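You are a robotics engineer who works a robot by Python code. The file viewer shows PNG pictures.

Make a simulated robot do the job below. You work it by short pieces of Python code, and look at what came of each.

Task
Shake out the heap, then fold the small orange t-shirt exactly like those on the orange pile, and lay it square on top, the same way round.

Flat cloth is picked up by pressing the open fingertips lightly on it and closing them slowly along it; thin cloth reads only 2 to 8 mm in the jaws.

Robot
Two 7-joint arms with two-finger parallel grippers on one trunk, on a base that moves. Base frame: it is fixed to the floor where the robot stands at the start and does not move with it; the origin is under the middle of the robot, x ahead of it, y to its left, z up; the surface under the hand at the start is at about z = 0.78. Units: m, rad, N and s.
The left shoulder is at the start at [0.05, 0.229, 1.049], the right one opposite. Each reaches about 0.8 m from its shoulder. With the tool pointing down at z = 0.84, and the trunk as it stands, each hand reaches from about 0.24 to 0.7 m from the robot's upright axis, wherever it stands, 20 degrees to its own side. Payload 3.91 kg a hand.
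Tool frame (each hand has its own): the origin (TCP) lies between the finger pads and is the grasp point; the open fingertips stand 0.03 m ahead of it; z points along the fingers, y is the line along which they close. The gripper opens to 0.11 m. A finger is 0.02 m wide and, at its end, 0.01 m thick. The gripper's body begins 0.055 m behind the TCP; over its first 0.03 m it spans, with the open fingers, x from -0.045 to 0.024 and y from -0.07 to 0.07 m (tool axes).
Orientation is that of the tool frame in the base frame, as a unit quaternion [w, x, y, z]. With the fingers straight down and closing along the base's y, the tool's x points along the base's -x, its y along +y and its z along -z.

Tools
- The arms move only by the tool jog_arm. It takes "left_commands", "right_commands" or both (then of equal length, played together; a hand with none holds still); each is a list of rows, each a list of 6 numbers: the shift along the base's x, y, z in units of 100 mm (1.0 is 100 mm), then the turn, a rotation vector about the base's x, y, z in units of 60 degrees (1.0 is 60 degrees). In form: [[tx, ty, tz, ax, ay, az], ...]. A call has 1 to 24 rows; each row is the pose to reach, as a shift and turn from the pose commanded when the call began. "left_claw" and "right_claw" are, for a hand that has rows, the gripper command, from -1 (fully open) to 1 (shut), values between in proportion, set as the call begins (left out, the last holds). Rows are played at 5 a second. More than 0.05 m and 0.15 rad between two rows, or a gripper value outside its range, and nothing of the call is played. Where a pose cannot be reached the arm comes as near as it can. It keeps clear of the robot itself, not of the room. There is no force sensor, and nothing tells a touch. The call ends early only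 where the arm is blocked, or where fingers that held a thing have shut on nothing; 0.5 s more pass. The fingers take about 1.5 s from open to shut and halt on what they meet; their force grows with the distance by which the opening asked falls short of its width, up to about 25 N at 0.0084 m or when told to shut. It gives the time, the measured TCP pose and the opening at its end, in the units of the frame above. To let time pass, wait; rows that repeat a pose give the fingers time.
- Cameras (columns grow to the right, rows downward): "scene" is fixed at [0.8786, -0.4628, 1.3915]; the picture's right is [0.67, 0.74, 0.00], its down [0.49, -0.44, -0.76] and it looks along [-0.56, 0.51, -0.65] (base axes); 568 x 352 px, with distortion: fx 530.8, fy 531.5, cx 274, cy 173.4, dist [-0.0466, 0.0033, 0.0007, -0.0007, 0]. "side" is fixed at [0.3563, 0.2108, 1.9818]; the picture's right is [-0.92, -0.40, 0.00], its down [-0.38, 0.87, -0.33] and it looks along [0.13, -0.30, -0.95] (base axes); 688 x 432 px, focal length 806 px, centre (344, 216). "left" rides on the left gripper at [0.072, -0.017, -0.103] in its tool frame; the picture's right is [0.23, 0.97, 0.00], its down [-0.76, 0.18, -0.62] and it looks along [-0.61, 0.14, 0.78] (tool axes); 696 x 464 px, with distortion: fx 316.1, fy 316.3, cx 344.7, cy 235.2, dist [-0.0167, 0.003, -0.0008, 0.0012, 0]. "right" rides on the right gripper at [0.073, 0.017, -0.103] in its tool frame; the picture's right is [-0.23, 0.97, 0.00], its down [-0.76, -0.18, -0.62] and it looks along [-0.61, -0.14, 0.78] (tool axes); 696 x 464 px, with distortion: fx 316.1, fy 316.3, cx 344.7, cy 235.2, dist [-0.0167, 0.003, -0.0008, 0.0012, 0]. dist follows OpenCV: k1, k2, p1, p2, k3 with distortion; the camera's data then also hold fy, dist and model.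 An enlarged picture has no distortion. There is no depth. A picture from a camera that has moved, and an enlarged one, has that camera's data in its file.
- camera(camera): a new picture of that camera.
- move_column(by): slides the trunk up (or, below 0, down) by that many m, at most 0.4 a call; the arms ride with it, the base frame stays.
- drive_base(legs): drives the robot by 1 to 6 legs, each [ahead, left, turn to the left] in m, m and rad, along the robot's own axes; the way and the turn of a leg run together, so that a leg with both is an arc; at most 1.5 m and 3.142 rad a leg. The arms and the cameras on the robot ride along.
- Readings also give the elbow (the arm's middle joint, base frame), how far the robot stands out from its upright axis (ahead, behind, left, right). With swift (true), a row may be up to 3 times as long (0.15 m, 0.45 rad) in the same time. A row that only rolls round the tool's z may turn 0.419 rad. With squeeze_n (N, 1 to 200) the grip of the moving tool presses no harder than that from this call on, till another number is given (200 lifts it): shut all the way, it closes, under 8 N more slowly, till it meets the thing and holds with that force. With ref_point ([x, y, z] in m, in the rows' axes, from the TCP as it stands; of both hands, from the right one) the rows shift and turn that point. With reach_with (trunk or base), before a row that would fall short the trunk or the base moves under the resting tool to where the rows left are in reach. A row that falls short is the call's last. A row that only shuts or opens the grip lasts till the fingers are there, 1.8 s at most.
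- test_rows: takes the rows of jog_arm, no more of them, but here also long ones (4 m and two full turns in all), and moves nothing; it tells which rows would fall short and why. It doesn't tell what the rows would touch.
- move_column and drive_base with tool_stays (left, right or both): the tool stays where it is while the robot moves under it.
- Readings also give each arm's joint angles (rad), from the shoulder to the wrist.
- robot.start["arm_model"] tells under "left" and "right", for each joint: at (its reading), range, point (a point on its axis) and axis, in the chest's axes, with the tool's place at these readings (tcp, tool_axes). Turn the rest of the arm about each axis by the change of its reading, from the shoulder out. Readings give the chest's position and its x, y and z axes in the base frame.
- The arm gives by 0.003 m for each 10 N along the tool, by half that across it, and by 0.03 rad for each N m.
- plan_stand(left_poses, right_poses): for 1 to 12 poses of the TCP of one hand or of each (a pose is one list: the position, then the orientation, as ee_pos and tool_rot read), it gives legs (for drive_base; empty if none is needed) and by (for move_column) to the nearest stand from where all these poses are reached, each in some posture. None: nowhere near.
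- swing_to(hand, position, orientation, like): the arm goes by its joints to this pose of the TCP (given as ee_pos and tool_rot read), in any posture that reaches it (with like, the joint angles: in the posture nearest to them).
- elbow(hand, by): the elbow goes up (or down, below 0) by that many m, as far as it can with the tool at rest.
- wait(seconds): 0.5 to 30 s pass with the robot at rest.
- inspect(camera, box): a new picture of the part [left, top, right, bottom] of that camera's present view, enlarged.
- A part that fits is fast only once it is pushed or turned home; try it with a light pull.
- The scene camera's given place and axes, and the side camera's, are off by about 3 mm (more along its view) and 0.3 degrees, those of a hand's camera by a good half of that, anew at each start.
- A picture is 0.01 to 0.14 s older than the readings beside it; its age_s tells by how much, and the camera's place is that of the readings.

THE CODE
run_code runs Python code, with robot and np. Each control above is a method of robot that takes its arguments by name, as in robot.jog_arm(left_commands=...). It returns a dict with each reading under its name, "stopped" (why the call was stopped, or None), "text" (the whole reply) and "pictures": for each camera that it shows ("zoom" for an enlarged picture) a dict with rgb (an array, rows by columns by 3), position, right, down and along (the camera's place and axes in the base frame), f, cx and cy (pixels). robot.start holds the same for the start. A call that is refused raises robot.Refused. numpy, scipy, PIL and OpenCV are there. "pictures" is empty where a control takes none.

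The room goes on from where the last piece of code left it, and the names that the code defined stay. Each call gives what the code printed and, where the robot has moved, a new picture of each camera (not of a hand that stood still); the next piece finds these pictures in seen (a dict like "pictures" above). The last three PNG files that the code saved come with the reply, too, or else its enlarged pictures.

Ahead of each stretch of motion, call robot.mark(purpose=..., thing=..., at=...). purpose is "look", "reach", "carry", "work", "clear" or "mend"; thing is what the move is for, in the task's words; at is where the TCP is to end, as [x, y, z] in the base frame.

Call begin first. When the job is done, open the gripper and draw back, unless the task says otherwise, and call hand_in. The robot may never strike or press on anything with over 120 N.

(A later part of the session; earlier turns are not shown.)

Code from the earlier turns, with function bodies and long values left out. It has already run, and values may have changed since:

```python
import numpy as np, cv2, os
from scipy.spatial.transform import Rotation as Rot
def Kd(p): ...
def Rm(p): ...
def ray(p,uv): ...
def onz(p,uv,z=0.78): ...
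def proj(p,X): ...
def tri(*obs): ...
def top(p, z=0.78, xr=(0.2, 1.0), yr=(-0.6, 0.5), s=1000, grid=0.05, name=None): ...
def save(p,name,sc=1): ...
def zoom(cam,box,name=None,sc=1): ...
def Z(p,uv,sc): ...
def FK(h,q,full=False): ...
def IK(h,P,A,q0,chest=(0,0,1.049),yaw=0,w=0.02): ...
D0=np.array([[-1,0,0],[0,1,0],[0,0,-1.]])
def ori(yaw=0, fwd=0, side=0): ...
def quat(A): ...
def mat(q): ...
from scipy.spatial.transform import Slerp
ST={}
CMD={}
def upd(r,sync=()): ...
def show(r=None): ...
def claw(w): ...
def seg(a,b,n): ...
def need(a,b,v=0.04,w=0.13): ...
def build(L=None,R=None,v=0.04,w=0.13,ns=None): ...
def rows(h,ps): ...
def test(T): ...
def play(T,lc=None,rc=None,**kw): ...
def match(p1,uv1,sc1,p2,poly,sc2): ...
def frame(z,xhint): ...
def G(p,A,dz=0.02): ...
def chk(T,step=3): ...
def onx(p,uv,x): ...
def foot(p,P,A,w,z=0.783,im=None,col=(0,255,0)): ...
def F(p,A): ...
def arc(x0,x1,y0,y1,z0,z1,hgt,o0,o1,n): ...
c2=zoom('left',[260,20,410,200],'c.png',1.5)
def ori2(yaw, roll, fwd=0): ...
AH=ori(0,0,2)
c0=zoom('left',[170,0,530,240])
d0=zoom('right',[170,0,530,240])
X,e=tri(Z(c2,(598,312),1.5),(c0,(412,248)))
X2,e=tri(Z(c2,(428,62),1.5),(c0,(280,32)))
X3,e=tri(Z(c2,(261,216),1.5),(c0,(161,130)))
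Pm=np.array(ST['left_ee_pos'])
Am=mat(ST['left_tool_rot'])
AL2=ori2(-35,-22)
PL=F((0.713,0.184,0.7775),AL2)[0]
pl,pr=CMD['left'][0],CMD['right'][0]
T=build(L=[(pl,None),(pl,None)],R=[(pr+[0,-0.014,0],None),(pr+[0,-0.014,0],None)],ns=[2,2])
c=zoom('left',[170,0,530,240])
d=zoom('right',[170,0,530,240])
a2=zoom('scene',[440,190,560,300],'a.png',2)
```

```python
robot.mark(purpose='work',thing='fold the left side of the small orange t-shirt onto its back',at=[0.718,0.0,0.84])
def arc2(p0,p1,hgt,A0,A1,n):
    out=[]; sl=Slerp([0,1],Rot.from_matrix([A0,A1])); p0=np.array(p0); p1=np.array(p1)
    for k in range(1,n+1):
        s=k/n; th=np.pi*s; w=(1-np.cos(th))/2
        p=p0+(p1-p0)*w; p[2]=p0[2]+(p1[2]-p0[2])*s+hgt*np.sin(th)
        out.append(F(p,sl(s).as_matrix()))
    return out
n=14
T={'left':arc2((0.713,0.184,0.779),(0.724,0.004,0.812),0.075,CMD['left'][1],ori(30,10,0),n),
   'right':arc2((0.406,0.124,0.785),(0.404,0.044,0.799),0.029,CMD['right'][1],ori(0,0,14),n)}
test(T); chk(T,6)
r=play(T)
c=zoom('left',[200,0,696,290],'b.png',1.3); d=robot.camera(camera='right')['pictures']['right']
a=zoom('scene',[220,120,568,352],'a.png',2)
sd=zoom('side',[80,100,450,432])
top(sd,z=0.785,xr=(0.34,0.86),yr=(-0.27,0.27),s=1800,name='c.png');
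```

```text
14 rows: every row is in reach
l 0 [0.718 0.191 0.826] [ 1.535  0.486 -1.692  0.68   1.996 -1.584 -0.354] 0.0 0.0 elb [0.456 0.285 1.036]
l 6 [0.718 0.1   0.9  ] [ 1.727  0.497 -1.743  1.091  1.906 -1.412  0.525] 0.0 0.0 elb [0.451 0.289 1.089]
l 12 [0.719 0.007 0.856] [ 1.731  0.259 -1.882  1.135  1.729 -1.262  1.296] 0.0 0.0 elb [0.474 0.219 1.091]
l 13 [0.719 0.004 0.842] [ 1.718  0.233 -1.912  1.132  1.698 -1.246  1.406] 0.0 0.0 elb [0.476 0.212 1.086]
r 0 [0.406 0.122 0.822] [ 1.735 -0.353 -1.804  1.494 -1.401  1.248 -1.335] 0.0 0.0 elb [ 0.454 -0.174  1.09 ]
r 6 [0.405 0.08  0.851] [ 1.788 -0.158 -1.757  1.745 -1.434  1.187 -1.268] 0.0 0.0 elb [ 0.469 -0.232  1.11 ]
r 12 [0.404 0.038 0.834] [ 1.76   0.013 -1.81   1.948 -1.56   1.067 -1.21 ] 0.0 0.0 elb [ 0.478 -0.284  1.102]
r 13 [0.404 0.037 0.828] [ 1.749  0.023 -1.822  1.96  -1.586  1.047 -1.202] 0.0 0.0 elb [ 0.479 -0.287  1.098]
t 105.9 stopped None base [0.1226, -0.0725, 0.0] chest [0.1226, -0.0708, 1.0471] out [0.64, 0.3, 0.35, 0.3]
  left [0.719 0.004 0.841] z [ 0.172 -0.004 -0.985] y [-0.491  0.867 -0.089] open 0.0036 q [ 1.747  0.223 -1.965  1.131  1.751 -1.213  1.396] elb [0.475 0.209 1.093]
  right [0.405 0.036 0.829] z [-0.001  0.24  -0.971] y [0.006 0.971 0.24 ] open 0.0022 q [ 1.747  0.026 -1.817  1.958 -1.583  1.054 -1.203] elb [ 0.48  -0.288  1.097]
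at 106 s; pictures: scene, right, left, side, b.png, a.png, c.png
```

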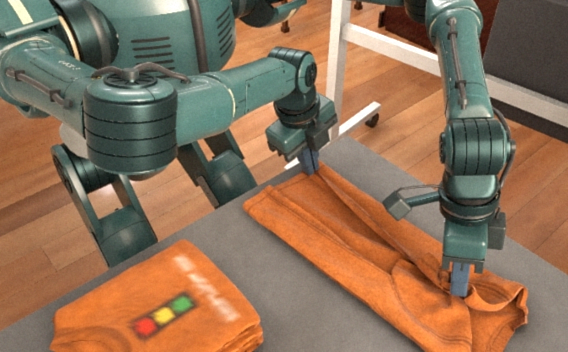

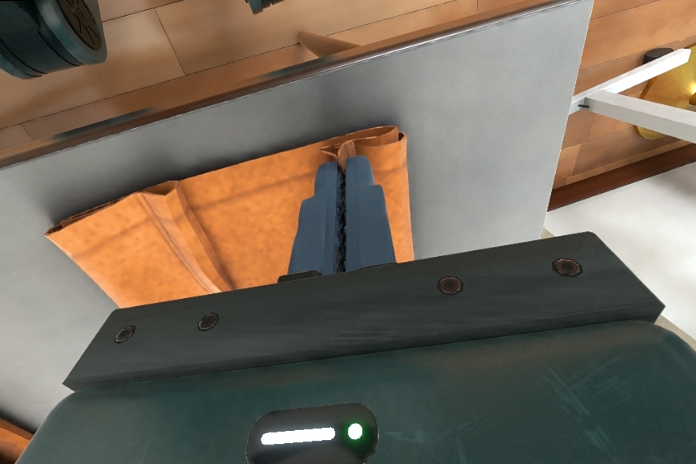

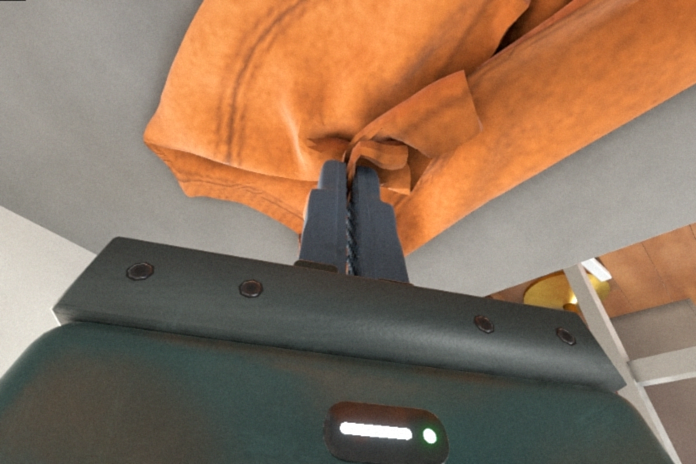

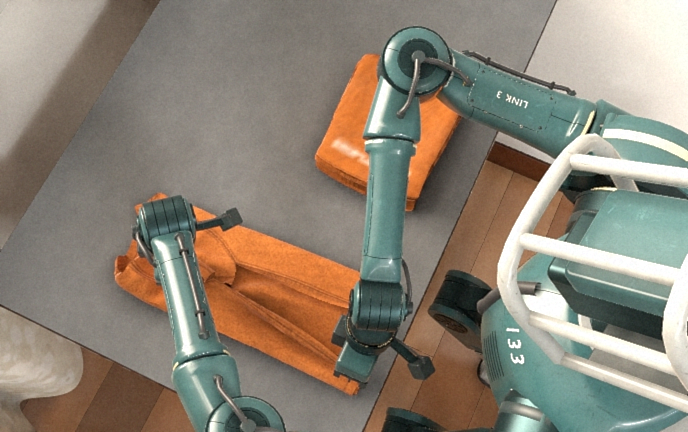

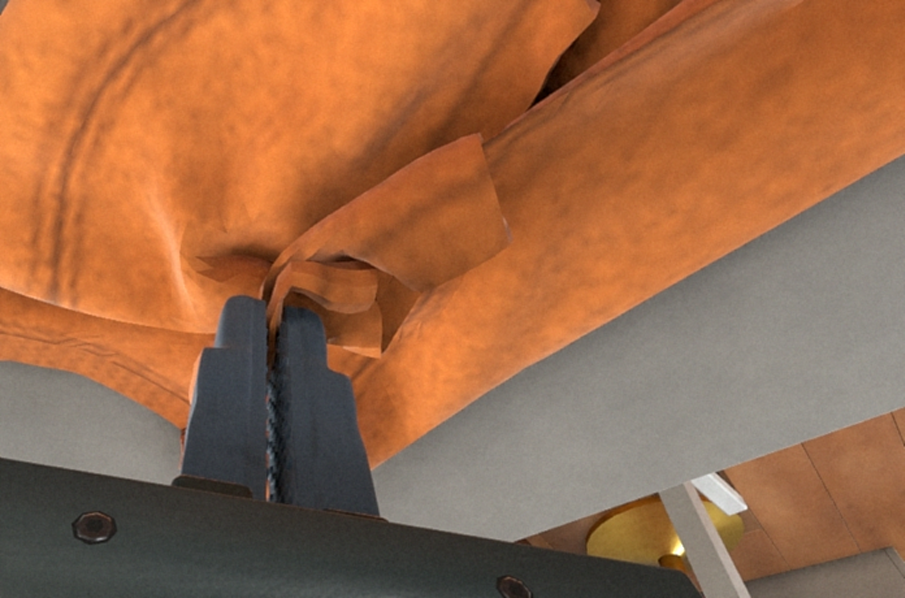

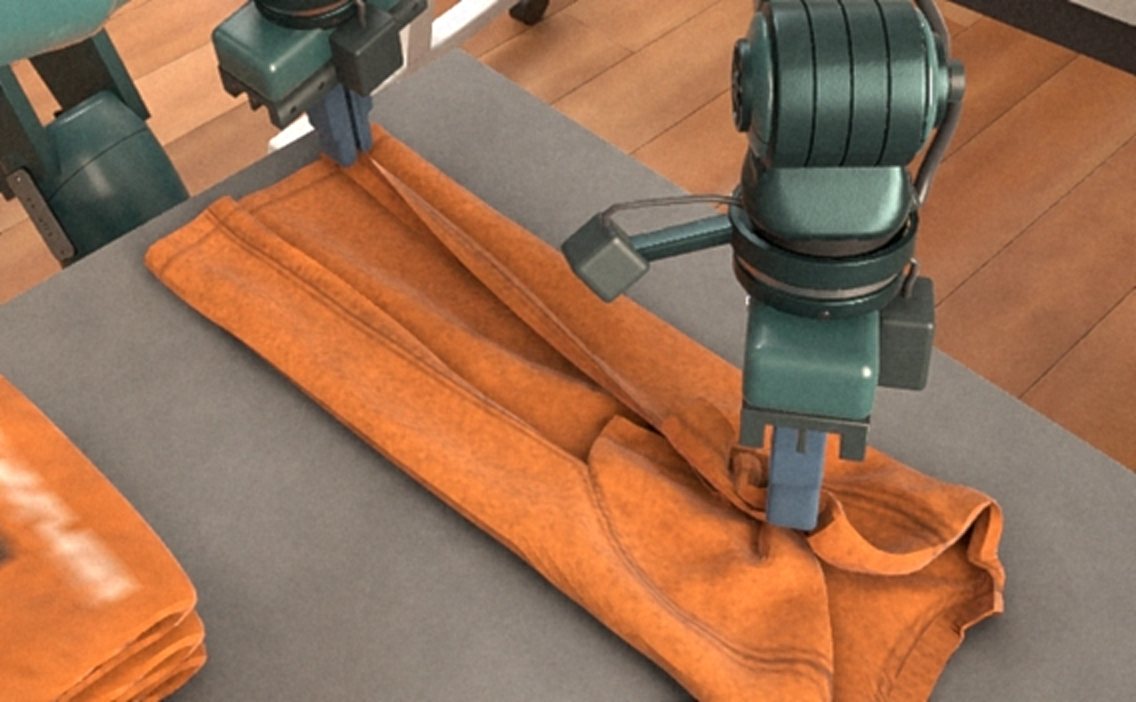

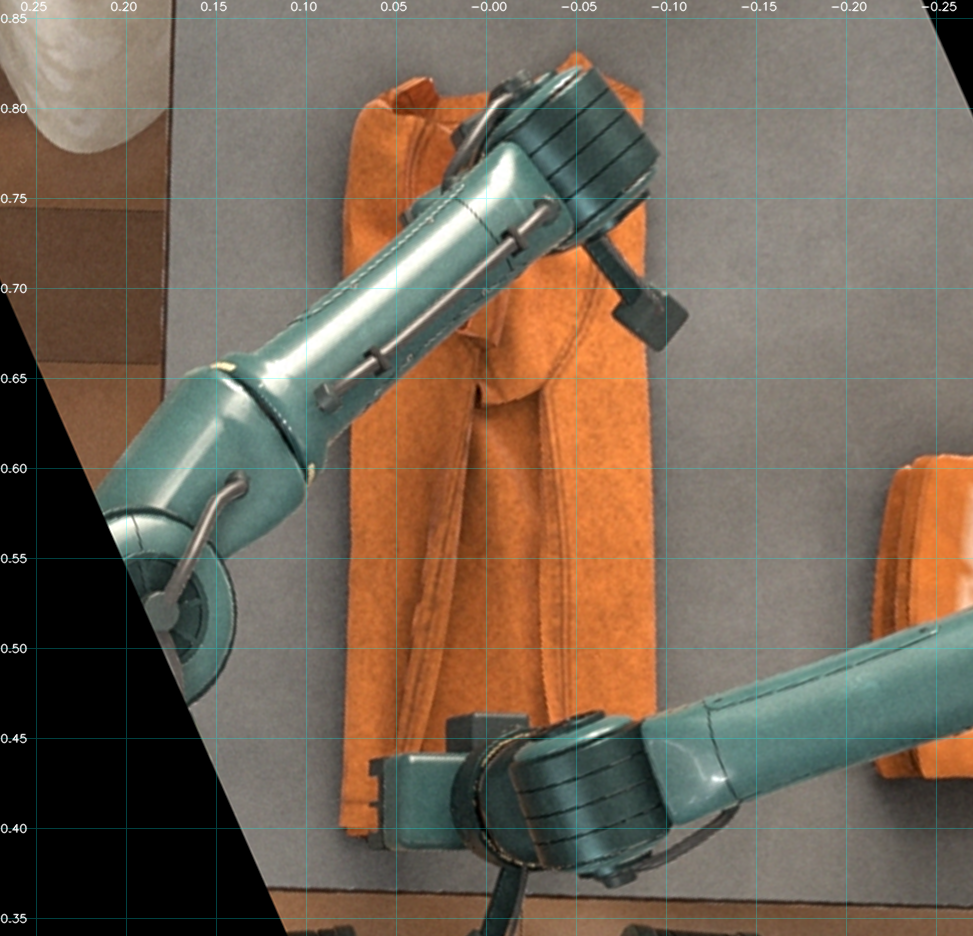

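```python
pl,pr=CMD['left'][0],CMD['right'][0]
r=play(build(L=[(pl+[-0.006,0.015,-0.006],None)],R=[(pr+[-0.002,0.0,-0.002],None)],v=0.008))
a=zoom('scene',[220,120,568,352],'a.png',2)
sd=zoom('side',[80,100,450,432])
top(sd,z=0.788,xr=(0.34,0.86),yr=(-0.27,0.27),s=1800,name='c.png');
```

```text
t 106.9 stopped None base [0.1226, -0.0725, 0.0] chest [0.1228, -0.0708, 1.0482] out [0.63, 0.3, 0.37, 0.3]
  left [0.713 0.018 0.836] z [ 0.173 -0.006 -0.985] y [-0.487  0.869 -0.09 ] open 0.0036 q [ 1.761  0.269 -1.997  1.194  1.754 -1.182  1.403] elb [0.472 0.224 1.097]
  right [0.402 0.036 0.826] z [-0.003  0.238 -0.971] y [0.006 0.971 0.238] open 0.0022 q [ 1.742  0.023 -1.824  1.963 -1.593  1.051 -1.19 ] elb [ 0.48  -0.287  1.096]
at 107 s; pictures: scene, left, side, a.png, c.png
```

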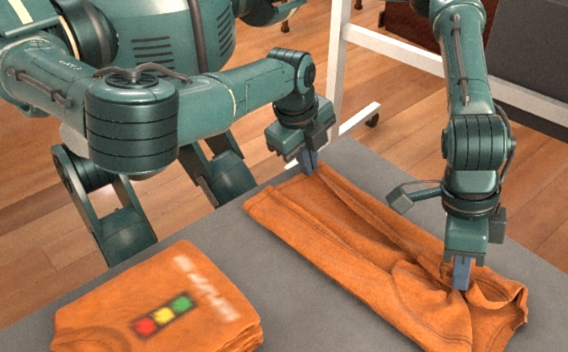

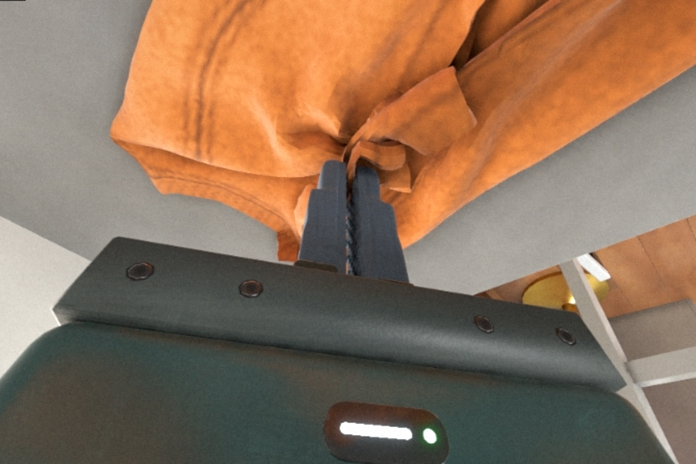

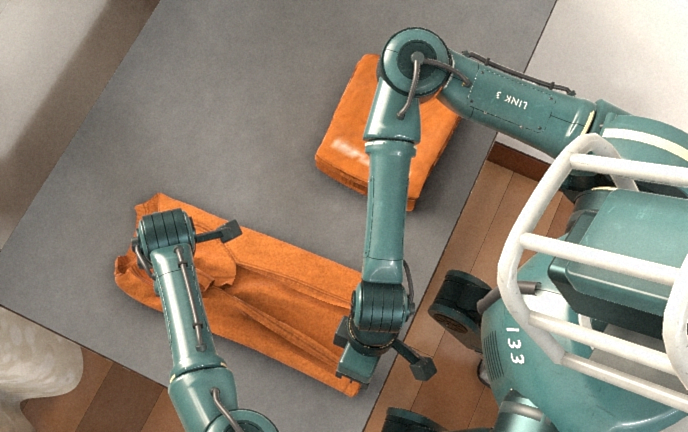

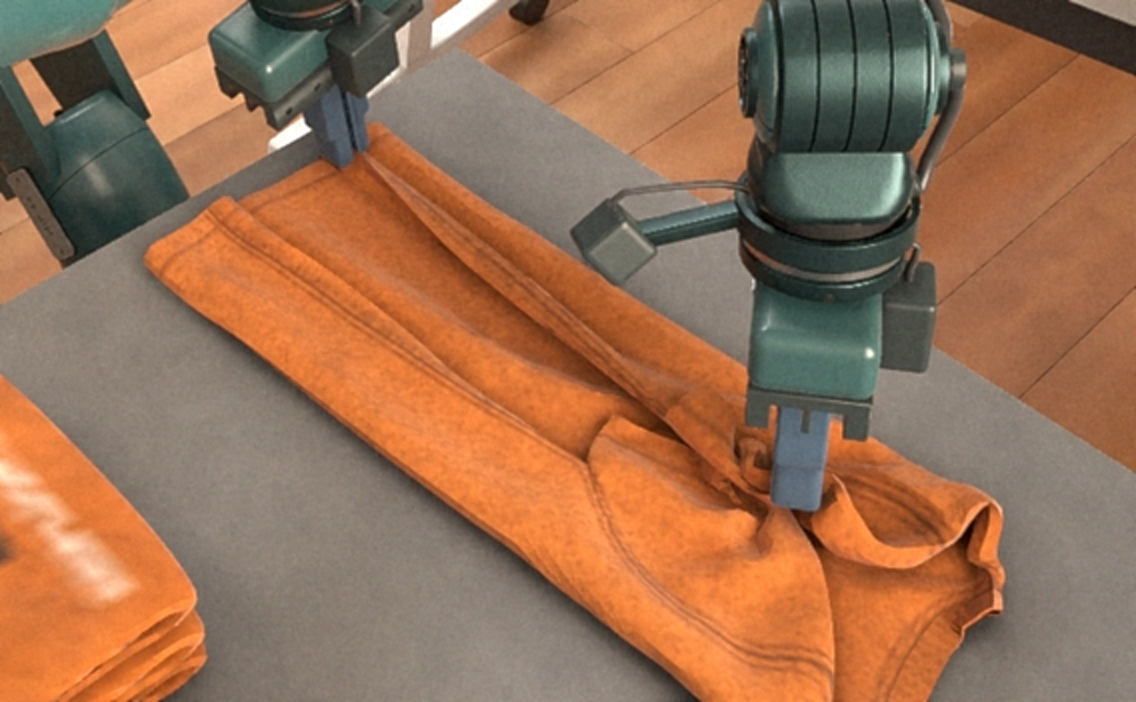

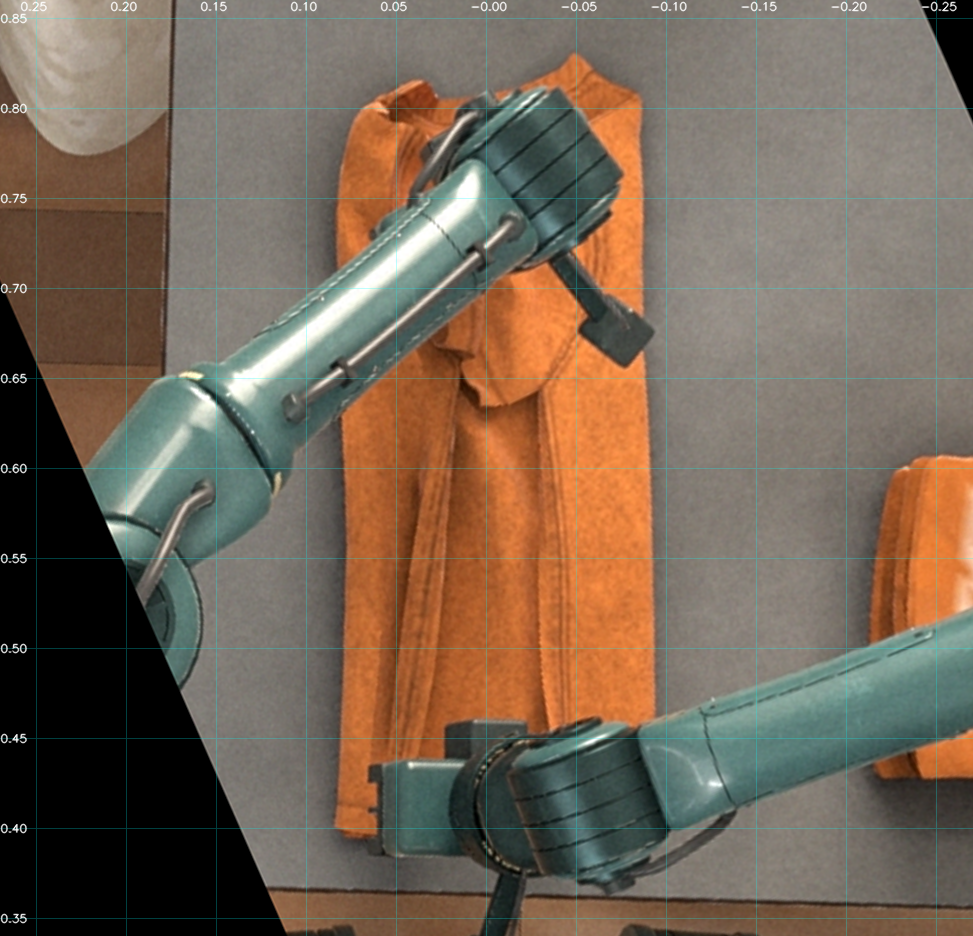

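```python
robot.mark(purpose='clear',thing='left side of the small orange t-shirt',at=[0.715,0.0,0.9])
pl,pr=CMD['left'][0],CMD['right'][0]
r=play(build(L=[(pl,None)],R=[(pr,None)]),lc=claw(0.036),rc=claw(0.036))
robot.mark(purpose='reach',thing='shoulders of the small orange t-shirt',at=[0.73,-0.17,0.93])
T=build(L=[(pl+[0.006,-0.011,0.008],None),(pl+[0.006,-0.011,0.06],None),((0.72,0.08,0.93),ori(-20,10,-8)),((0.72,0.18,0.93),ori(-70,10,-15))],
        R=[(pr+[0,-0.016,0.008],None),(pr+[0,-0.035,0.055],None),((0.54,-0.13,0.93),ori(-35,5,15)),((0.72,-0.16,0.93),ori(-75,10,18))],v=[0.012,0.03,0.045,0.045],w=0.145); test(T)
r=play(T)
a=zoom('scene',[220,120,568,352],'a.png',2)
sd=zoom('side',[80,100,450,432],'b.png',1.6)
top(sd,z=0.788,xr=(0.34,0.86),yr=(-0.27,0.27),s=1800,name='c.png');
```

```text
t 107.7 stopped None base [0.1226, -0.0725, 0.0] chest [0.1228, -0.0708, 1.0482] out [0.63, 0.3, 0.37, 0.3]
  left [0.714 0.019 0.836] z [ 0.172 -0.004 -0.985] y [-0.489  0.868 -0.089] open 0.0355 q [ 1.759  0.269 -1.997  1.19   1.754 -1.183  1.4  ] elb [0.472 0.224 1.097]
  right [0.402 0.036 0.826] z [-0.003  0.238 -0.971] y [0.004 0.971 0.238] open 0.0362 q [ 1.742  0.021 -1.824  1.963 -1.593  1.051 -1.19 ] elb [ 0.48  -0.287  1.096]
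18 rows: every row is in reach
t 111.9 stopped None base [0.1226, -0.0725, 0.0] chest [0.1227, -0.0707, 1.0475] out [0.65, 0.3, 0.48, 0.41]
  left [0.72 0.18 0.93] z [ 0.173 -0.255 -0.951] y [0.935 0.347 0.077] open 0.0355 q [ 1.772  0.726 -1.71   1.213  1.866 -1.344 -0.763] elb [0.413 0.35  1.094]
  right [ 0.721 -0.16   0.93 ] z [ 0.17   0.311 -0.935] y [0.945 0.219 0.244] open 0.0362 q [ 1.773  0.435 -1.723  1.208 -1.262  1.23  -1.091] elb [ 0.457 -0.412  1.103]
at 112 s; pictures: scene, right, left, side, a.png, b.png, c.png
```

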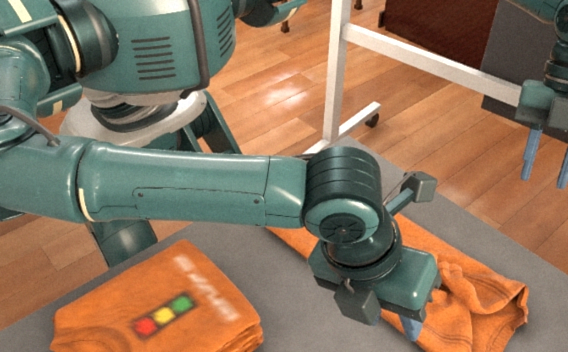

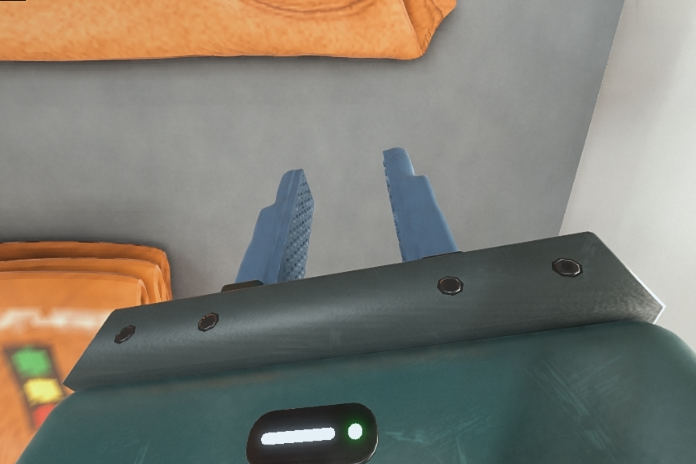

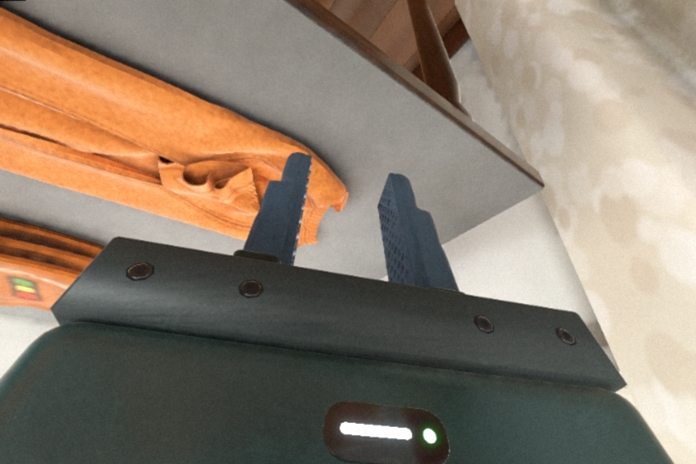

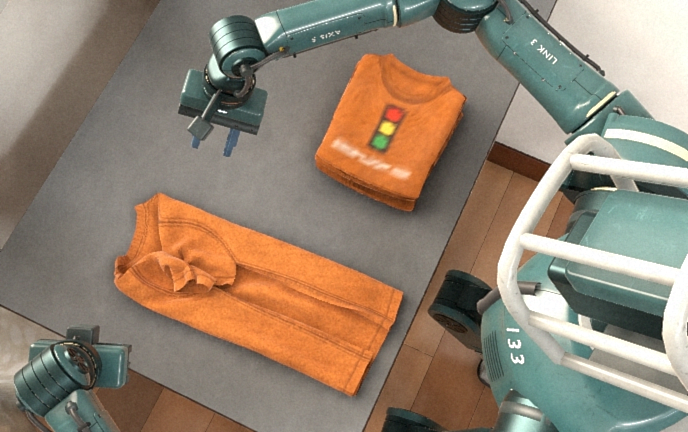

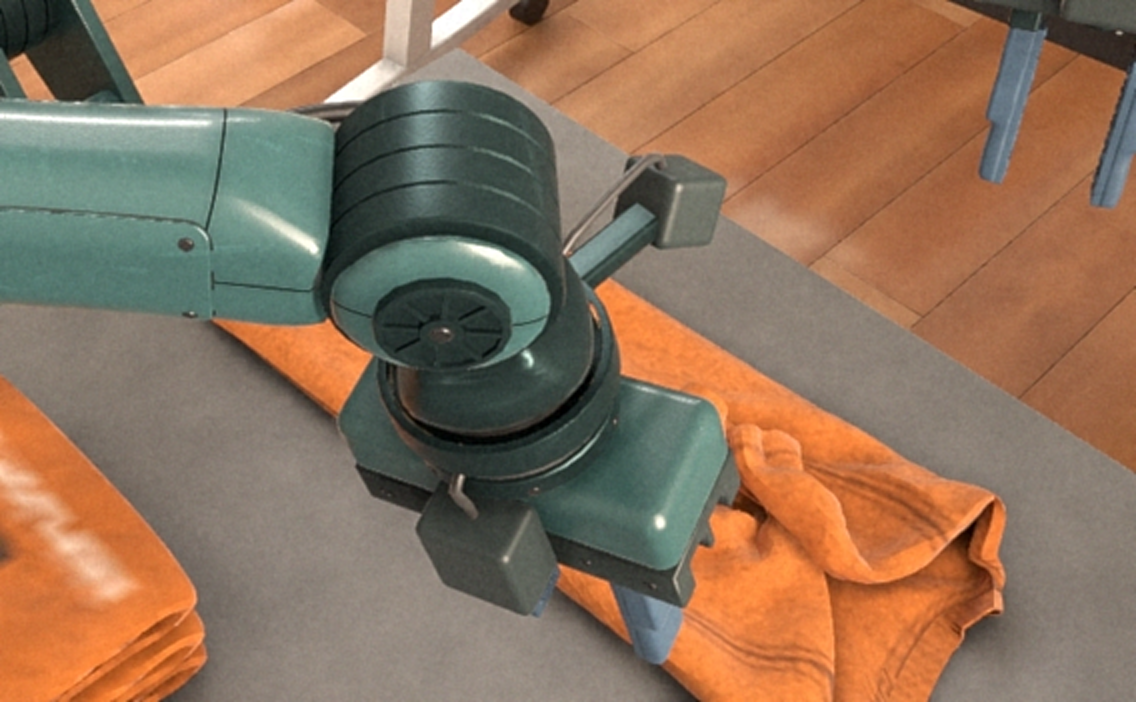

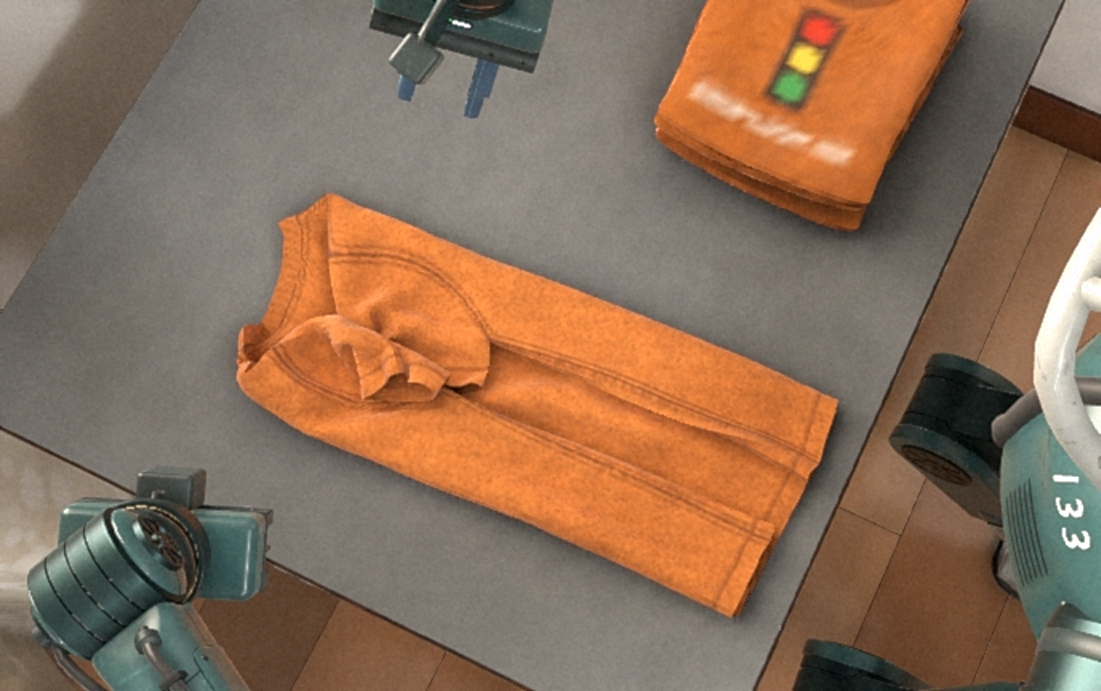

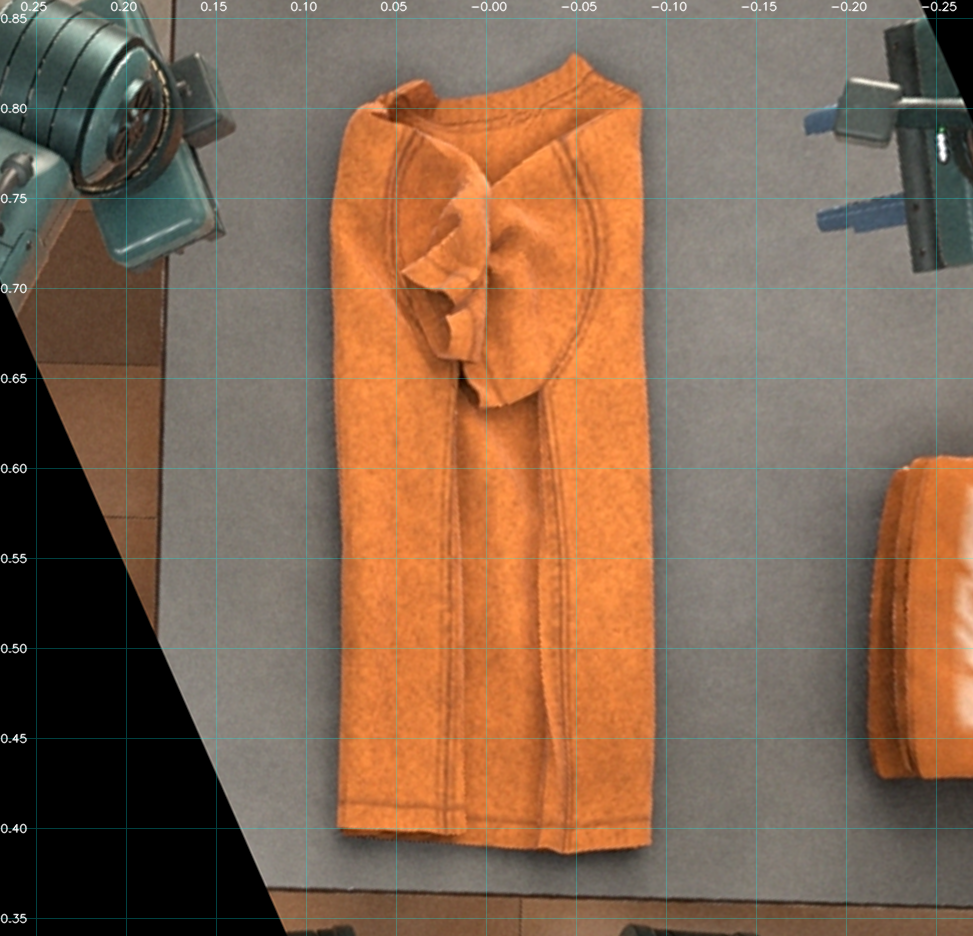

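```python
a=zoom('scene',[425,235,545,335],'a.png',2)
b=zoom('side',[105,215,245,315],'b.png',1.8)
c=zoom('left',[140,110,370,260],'c.png',1.5)
```

```text
at 112 s; pictures: a.png, b.png, c.png
```

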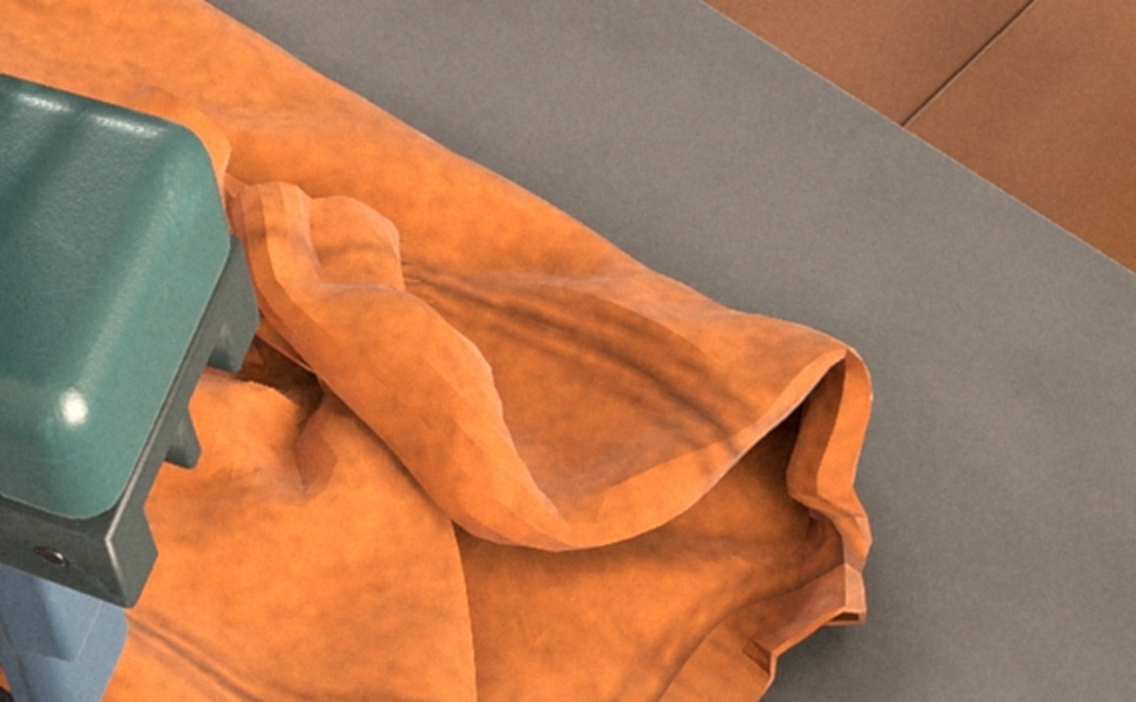

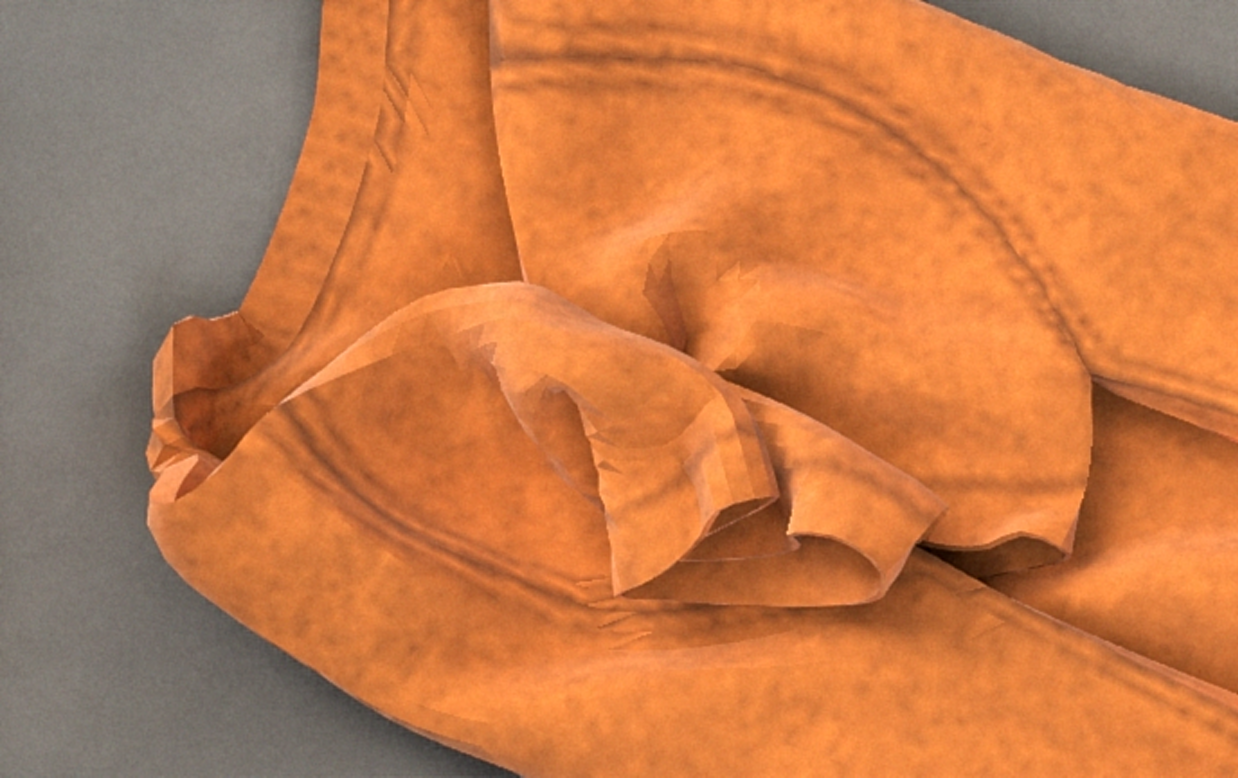

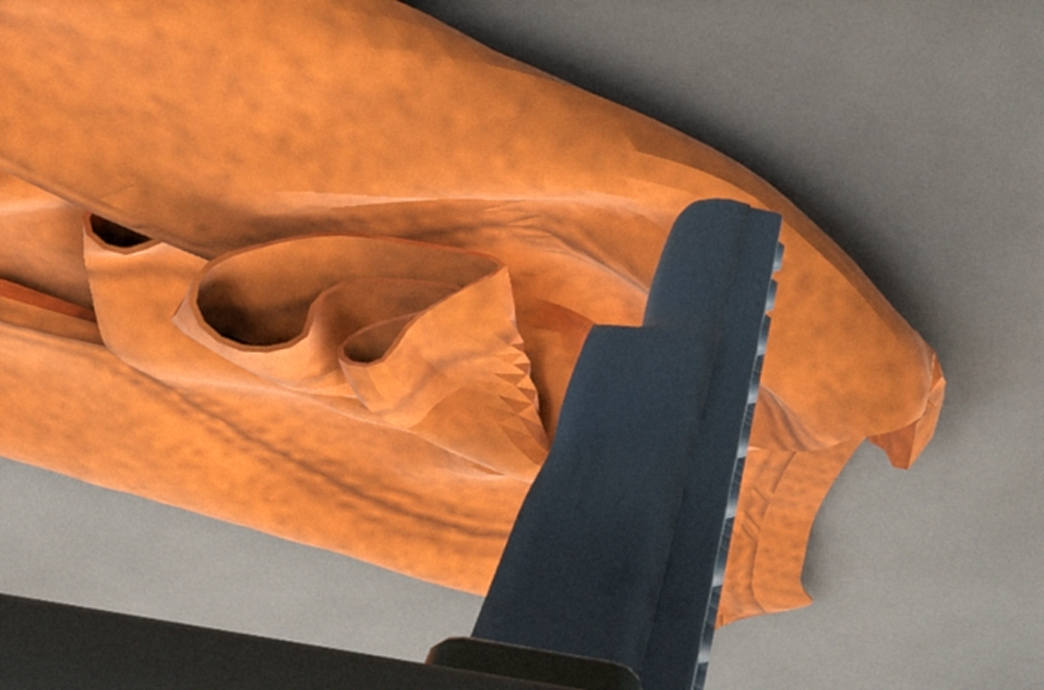

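```python
pts={'cuff top corner':((398,232),(507,267),(617,597)),'cuff ridge':((285,185),(343,350),(715,512)),'cuff under':(None,(175,320),(945,510)),'cuff loop':((150,90),(215,258),(880,598)),
 'L shoulder':((848,350),(925,415),(178,497)),'L collar tip':((845,565),(905,468),(175,325)),'fold of cuff':((560,548),None,(520,283)),'R tip':(None,(812,603),None)}
for k,(ua,uc,ub) in pts.items():
    obs=[Z(p,u_,s) for p,u_,s in((a,ua,2),(c,uc,1.5),(b,ub,1.8)) if u_]
    if len(obs)>1: print(k,*tri(*obs))
dd=robot.camera(camera='right')['pictures']['right']; ss=robot.camera(camera='side')['pictures']['side']
print('R corner',tri((dd,(423,56)),(ss,(159,193))),onz(dd,(423,56),0.788))
```

```text
cuff top corner [0.704 0.051 0.802] [0.0012631867134826626, 0.001757083150891684, 0.002067725263991591]
cuff ridge [0.685 0.031 0.819] [0.0004679223023132743, 0.00489409422834821, 0.00457317121079543]
cuff under [0.652 0.01  0.807] [0.0007915022163785245, 0.0007915022163785748]
cuff loop [0.654 0.034 0.813] [0.003302556311671389, 0.003667606340326817, 0.0033783769151804763]
L shoulder [0.784 0.073 0.82 ] [0.0028256644502757462, 0.004390624707680219, 0.00468575272010377]
L collar tip [0.805 0.04  0.805] [0.0025061886932047214, 0.0039020601482271217, 0.004424417025026212]
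fold of cuff [0.759 0.005 0.802] [0.008247490434278571, 0.00824749043427871]
R corner (array([ 0.798, -0.08 ,  0.809]), [0.00046786274922124997, 0.0004678627492213156]) [ 0.807 -0.076  0.788]
at 112 s; pictures: none, as the robot has not moved
```

```python
robot.mark(purpose='mend',thing='left cuff, flipped back',at=[0.685,0.043,0.832])
AC=ori(-12,3,-6)
T=build(L=[F((0.688,0.045,0.845),AC),F((0.686,0.040,0.803),AC)],R=[((0.72,-0.195,0.93),None),((0.72,-0.20,0.93),None)],v=[0.03,0.018],w=0.145)
r=play(T)
c0=zoom('left',[170,0,530,240])
r=play(build(L=[CMD['left']]),lc=1)
c=zoom('left',[170,0,530,240]); save(np.hstack([c0['rgb'],c['rgb']]),'b.png')
a=zoom('scene',[400,220,545,335],'a.png',2)
```

```text
t 114.4 stopped None base [0.1226, -0.0725, 0.0] chest [0.1227, -0.0709, 1.0483] out [0.65, 0.3, 0.41, 0.44]
  left [0.685 0.043 0.832] z [ 0.053 -0.108 -0.993] y [ 0.21   0.973 -0.095] open 0.0355 q [ 1.712  0.414 -1.902  1.285  1.815 -1.234  0.604] elb [0.462 0.266 1.083]
  right [ 0.721 -0.2    0.93 ] z [ 0.172  0.312 -0.934] y [0.944 0.22  0.247] open 0.0362 q [ 1.784  0.524 -1.744  1.239 -1.239  1.232 -1.157] elb [ 0.446 -0.437  1.104]
t 115.7 stopped None base [0.1226, -0.0725, 0.0] chest [0.1226, -0.0709, 1.0483] out [0.65, 0.3, 0.41, 0.44]
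  left [0.685 0.043 0.833] z [ 0.053 -0.108 -0.993] y [ 0.21   0.973 -0.095] open 0.0022 q [ 1.714  0.414 -1.902  1.285  1.815 -1.234  0.606] elb [0.462 0.266 1.084]
  right [ 0.721 -0.2    0.93 ] z [ 0.172  0.312 -0.934] y [0.944 0.22  0.247] open 0.0362 q [ 1.784  0.524 -1.744  1.239 -1.239  1.232 -1.157] elb [ 0.446 -0.437  1.104]
at 116 s; pictures: scene, right, left, side, b.png, a.png
```

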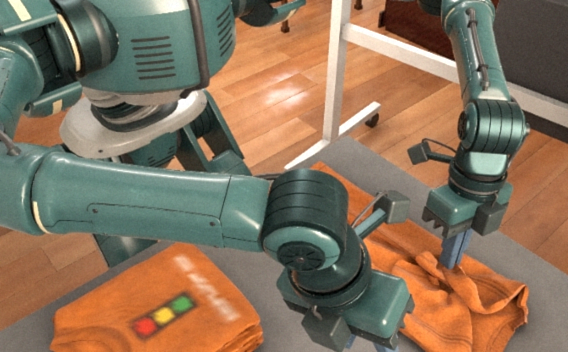

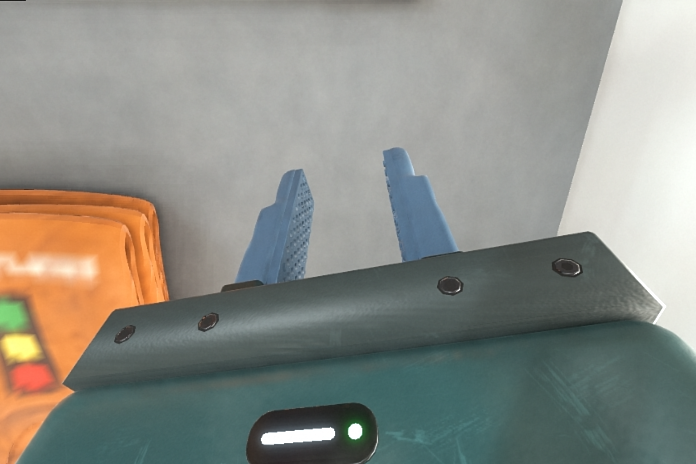

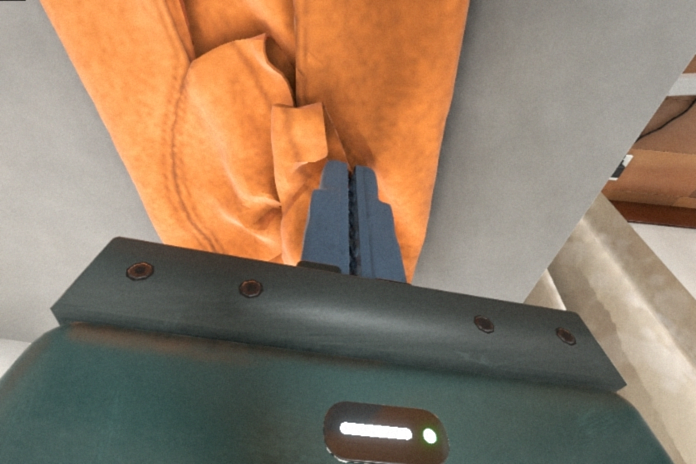

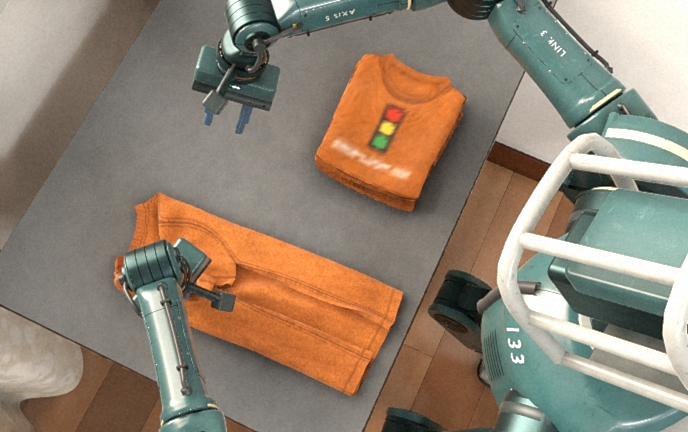

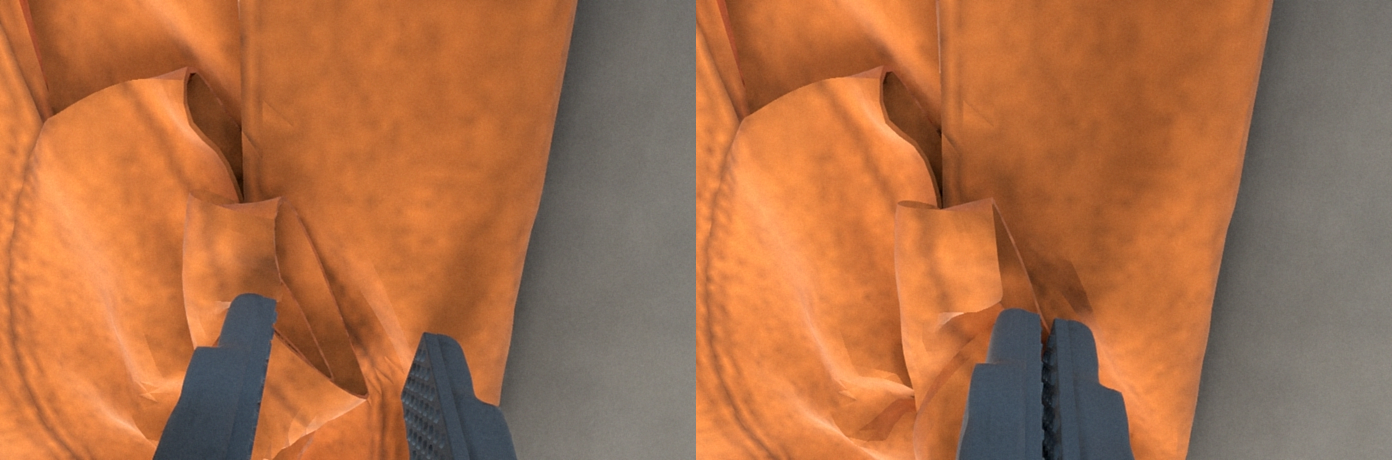

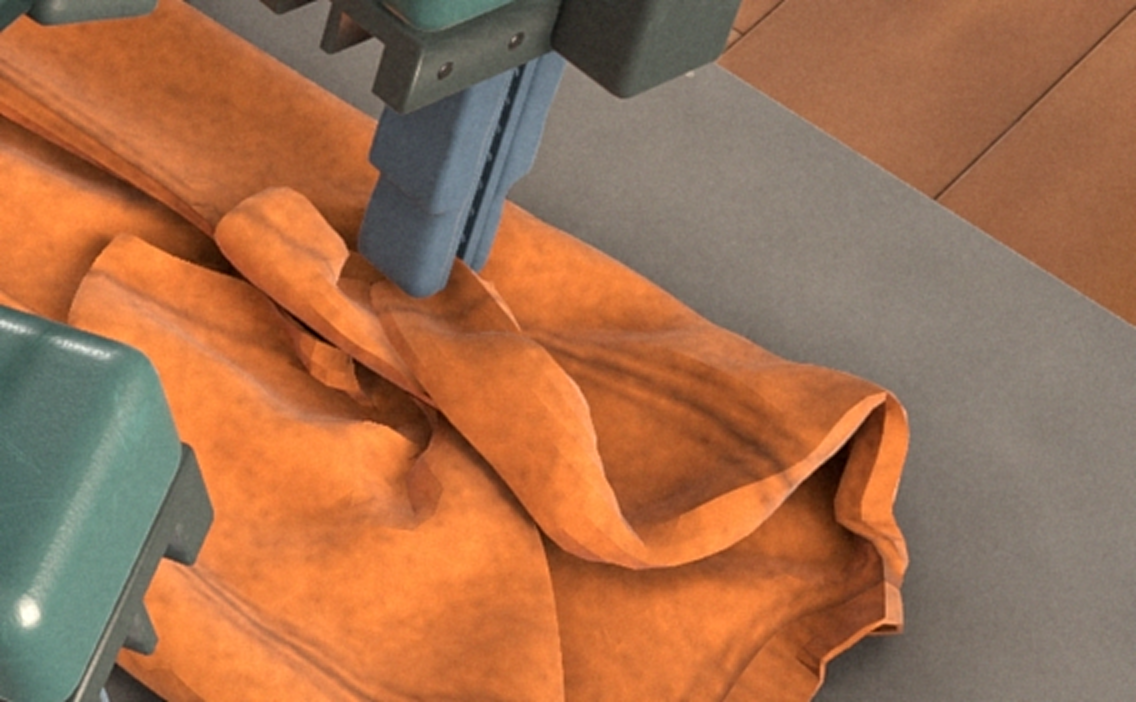

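```python
robot.mark(purpose='mend',thing='left cuff, flipped back',at=[0.69,-0.04,0.833])
T={'left':arc2((0.686,0.040,0.803),(0.692,-0.036,0.803),0.024,AC,ori(12,4,7),8)}; test(T)
r=play(T)
c=zoom('left',[120,0,620,300],'b.png',1.4)
sd=zoom('side',[80,100,450,432])
top(sd,z=0.788,xr=(0.55,0.86),yr=(-0.17,0.17),s=2600,name='c.png');
```

```text
8 rows: every row is in reach
t 117.7 stopped None base [0.1226, -0.0725, 0.0] chest [0.1227, -0.0709, 1.0479] out [0.65, 0.3, 0.3, 0.44]
  left [ 0.691 -0.04   0.833] z [ 0.072  0.116 -0.991] y [-0.215  0.972  0.098] open 0.0019 q [ 1.733  0.047 -1.986  1.026  1.799 -1.365  1.14 ] elb [0.48  0.155 1.09 ]
  right [ 0.721 -0.2    0.93 ] z [ 0.172  0.312 -0.934] y [0.943 0.221 0.247] open 0.0362 q [ 1.785  0.524 -1.744  1.237 -1.239  1.232 -1.157] elb [ 0.446 -0.437  1.104]
at 118 s; pictures: scene, left, side, b.png, c.png
```

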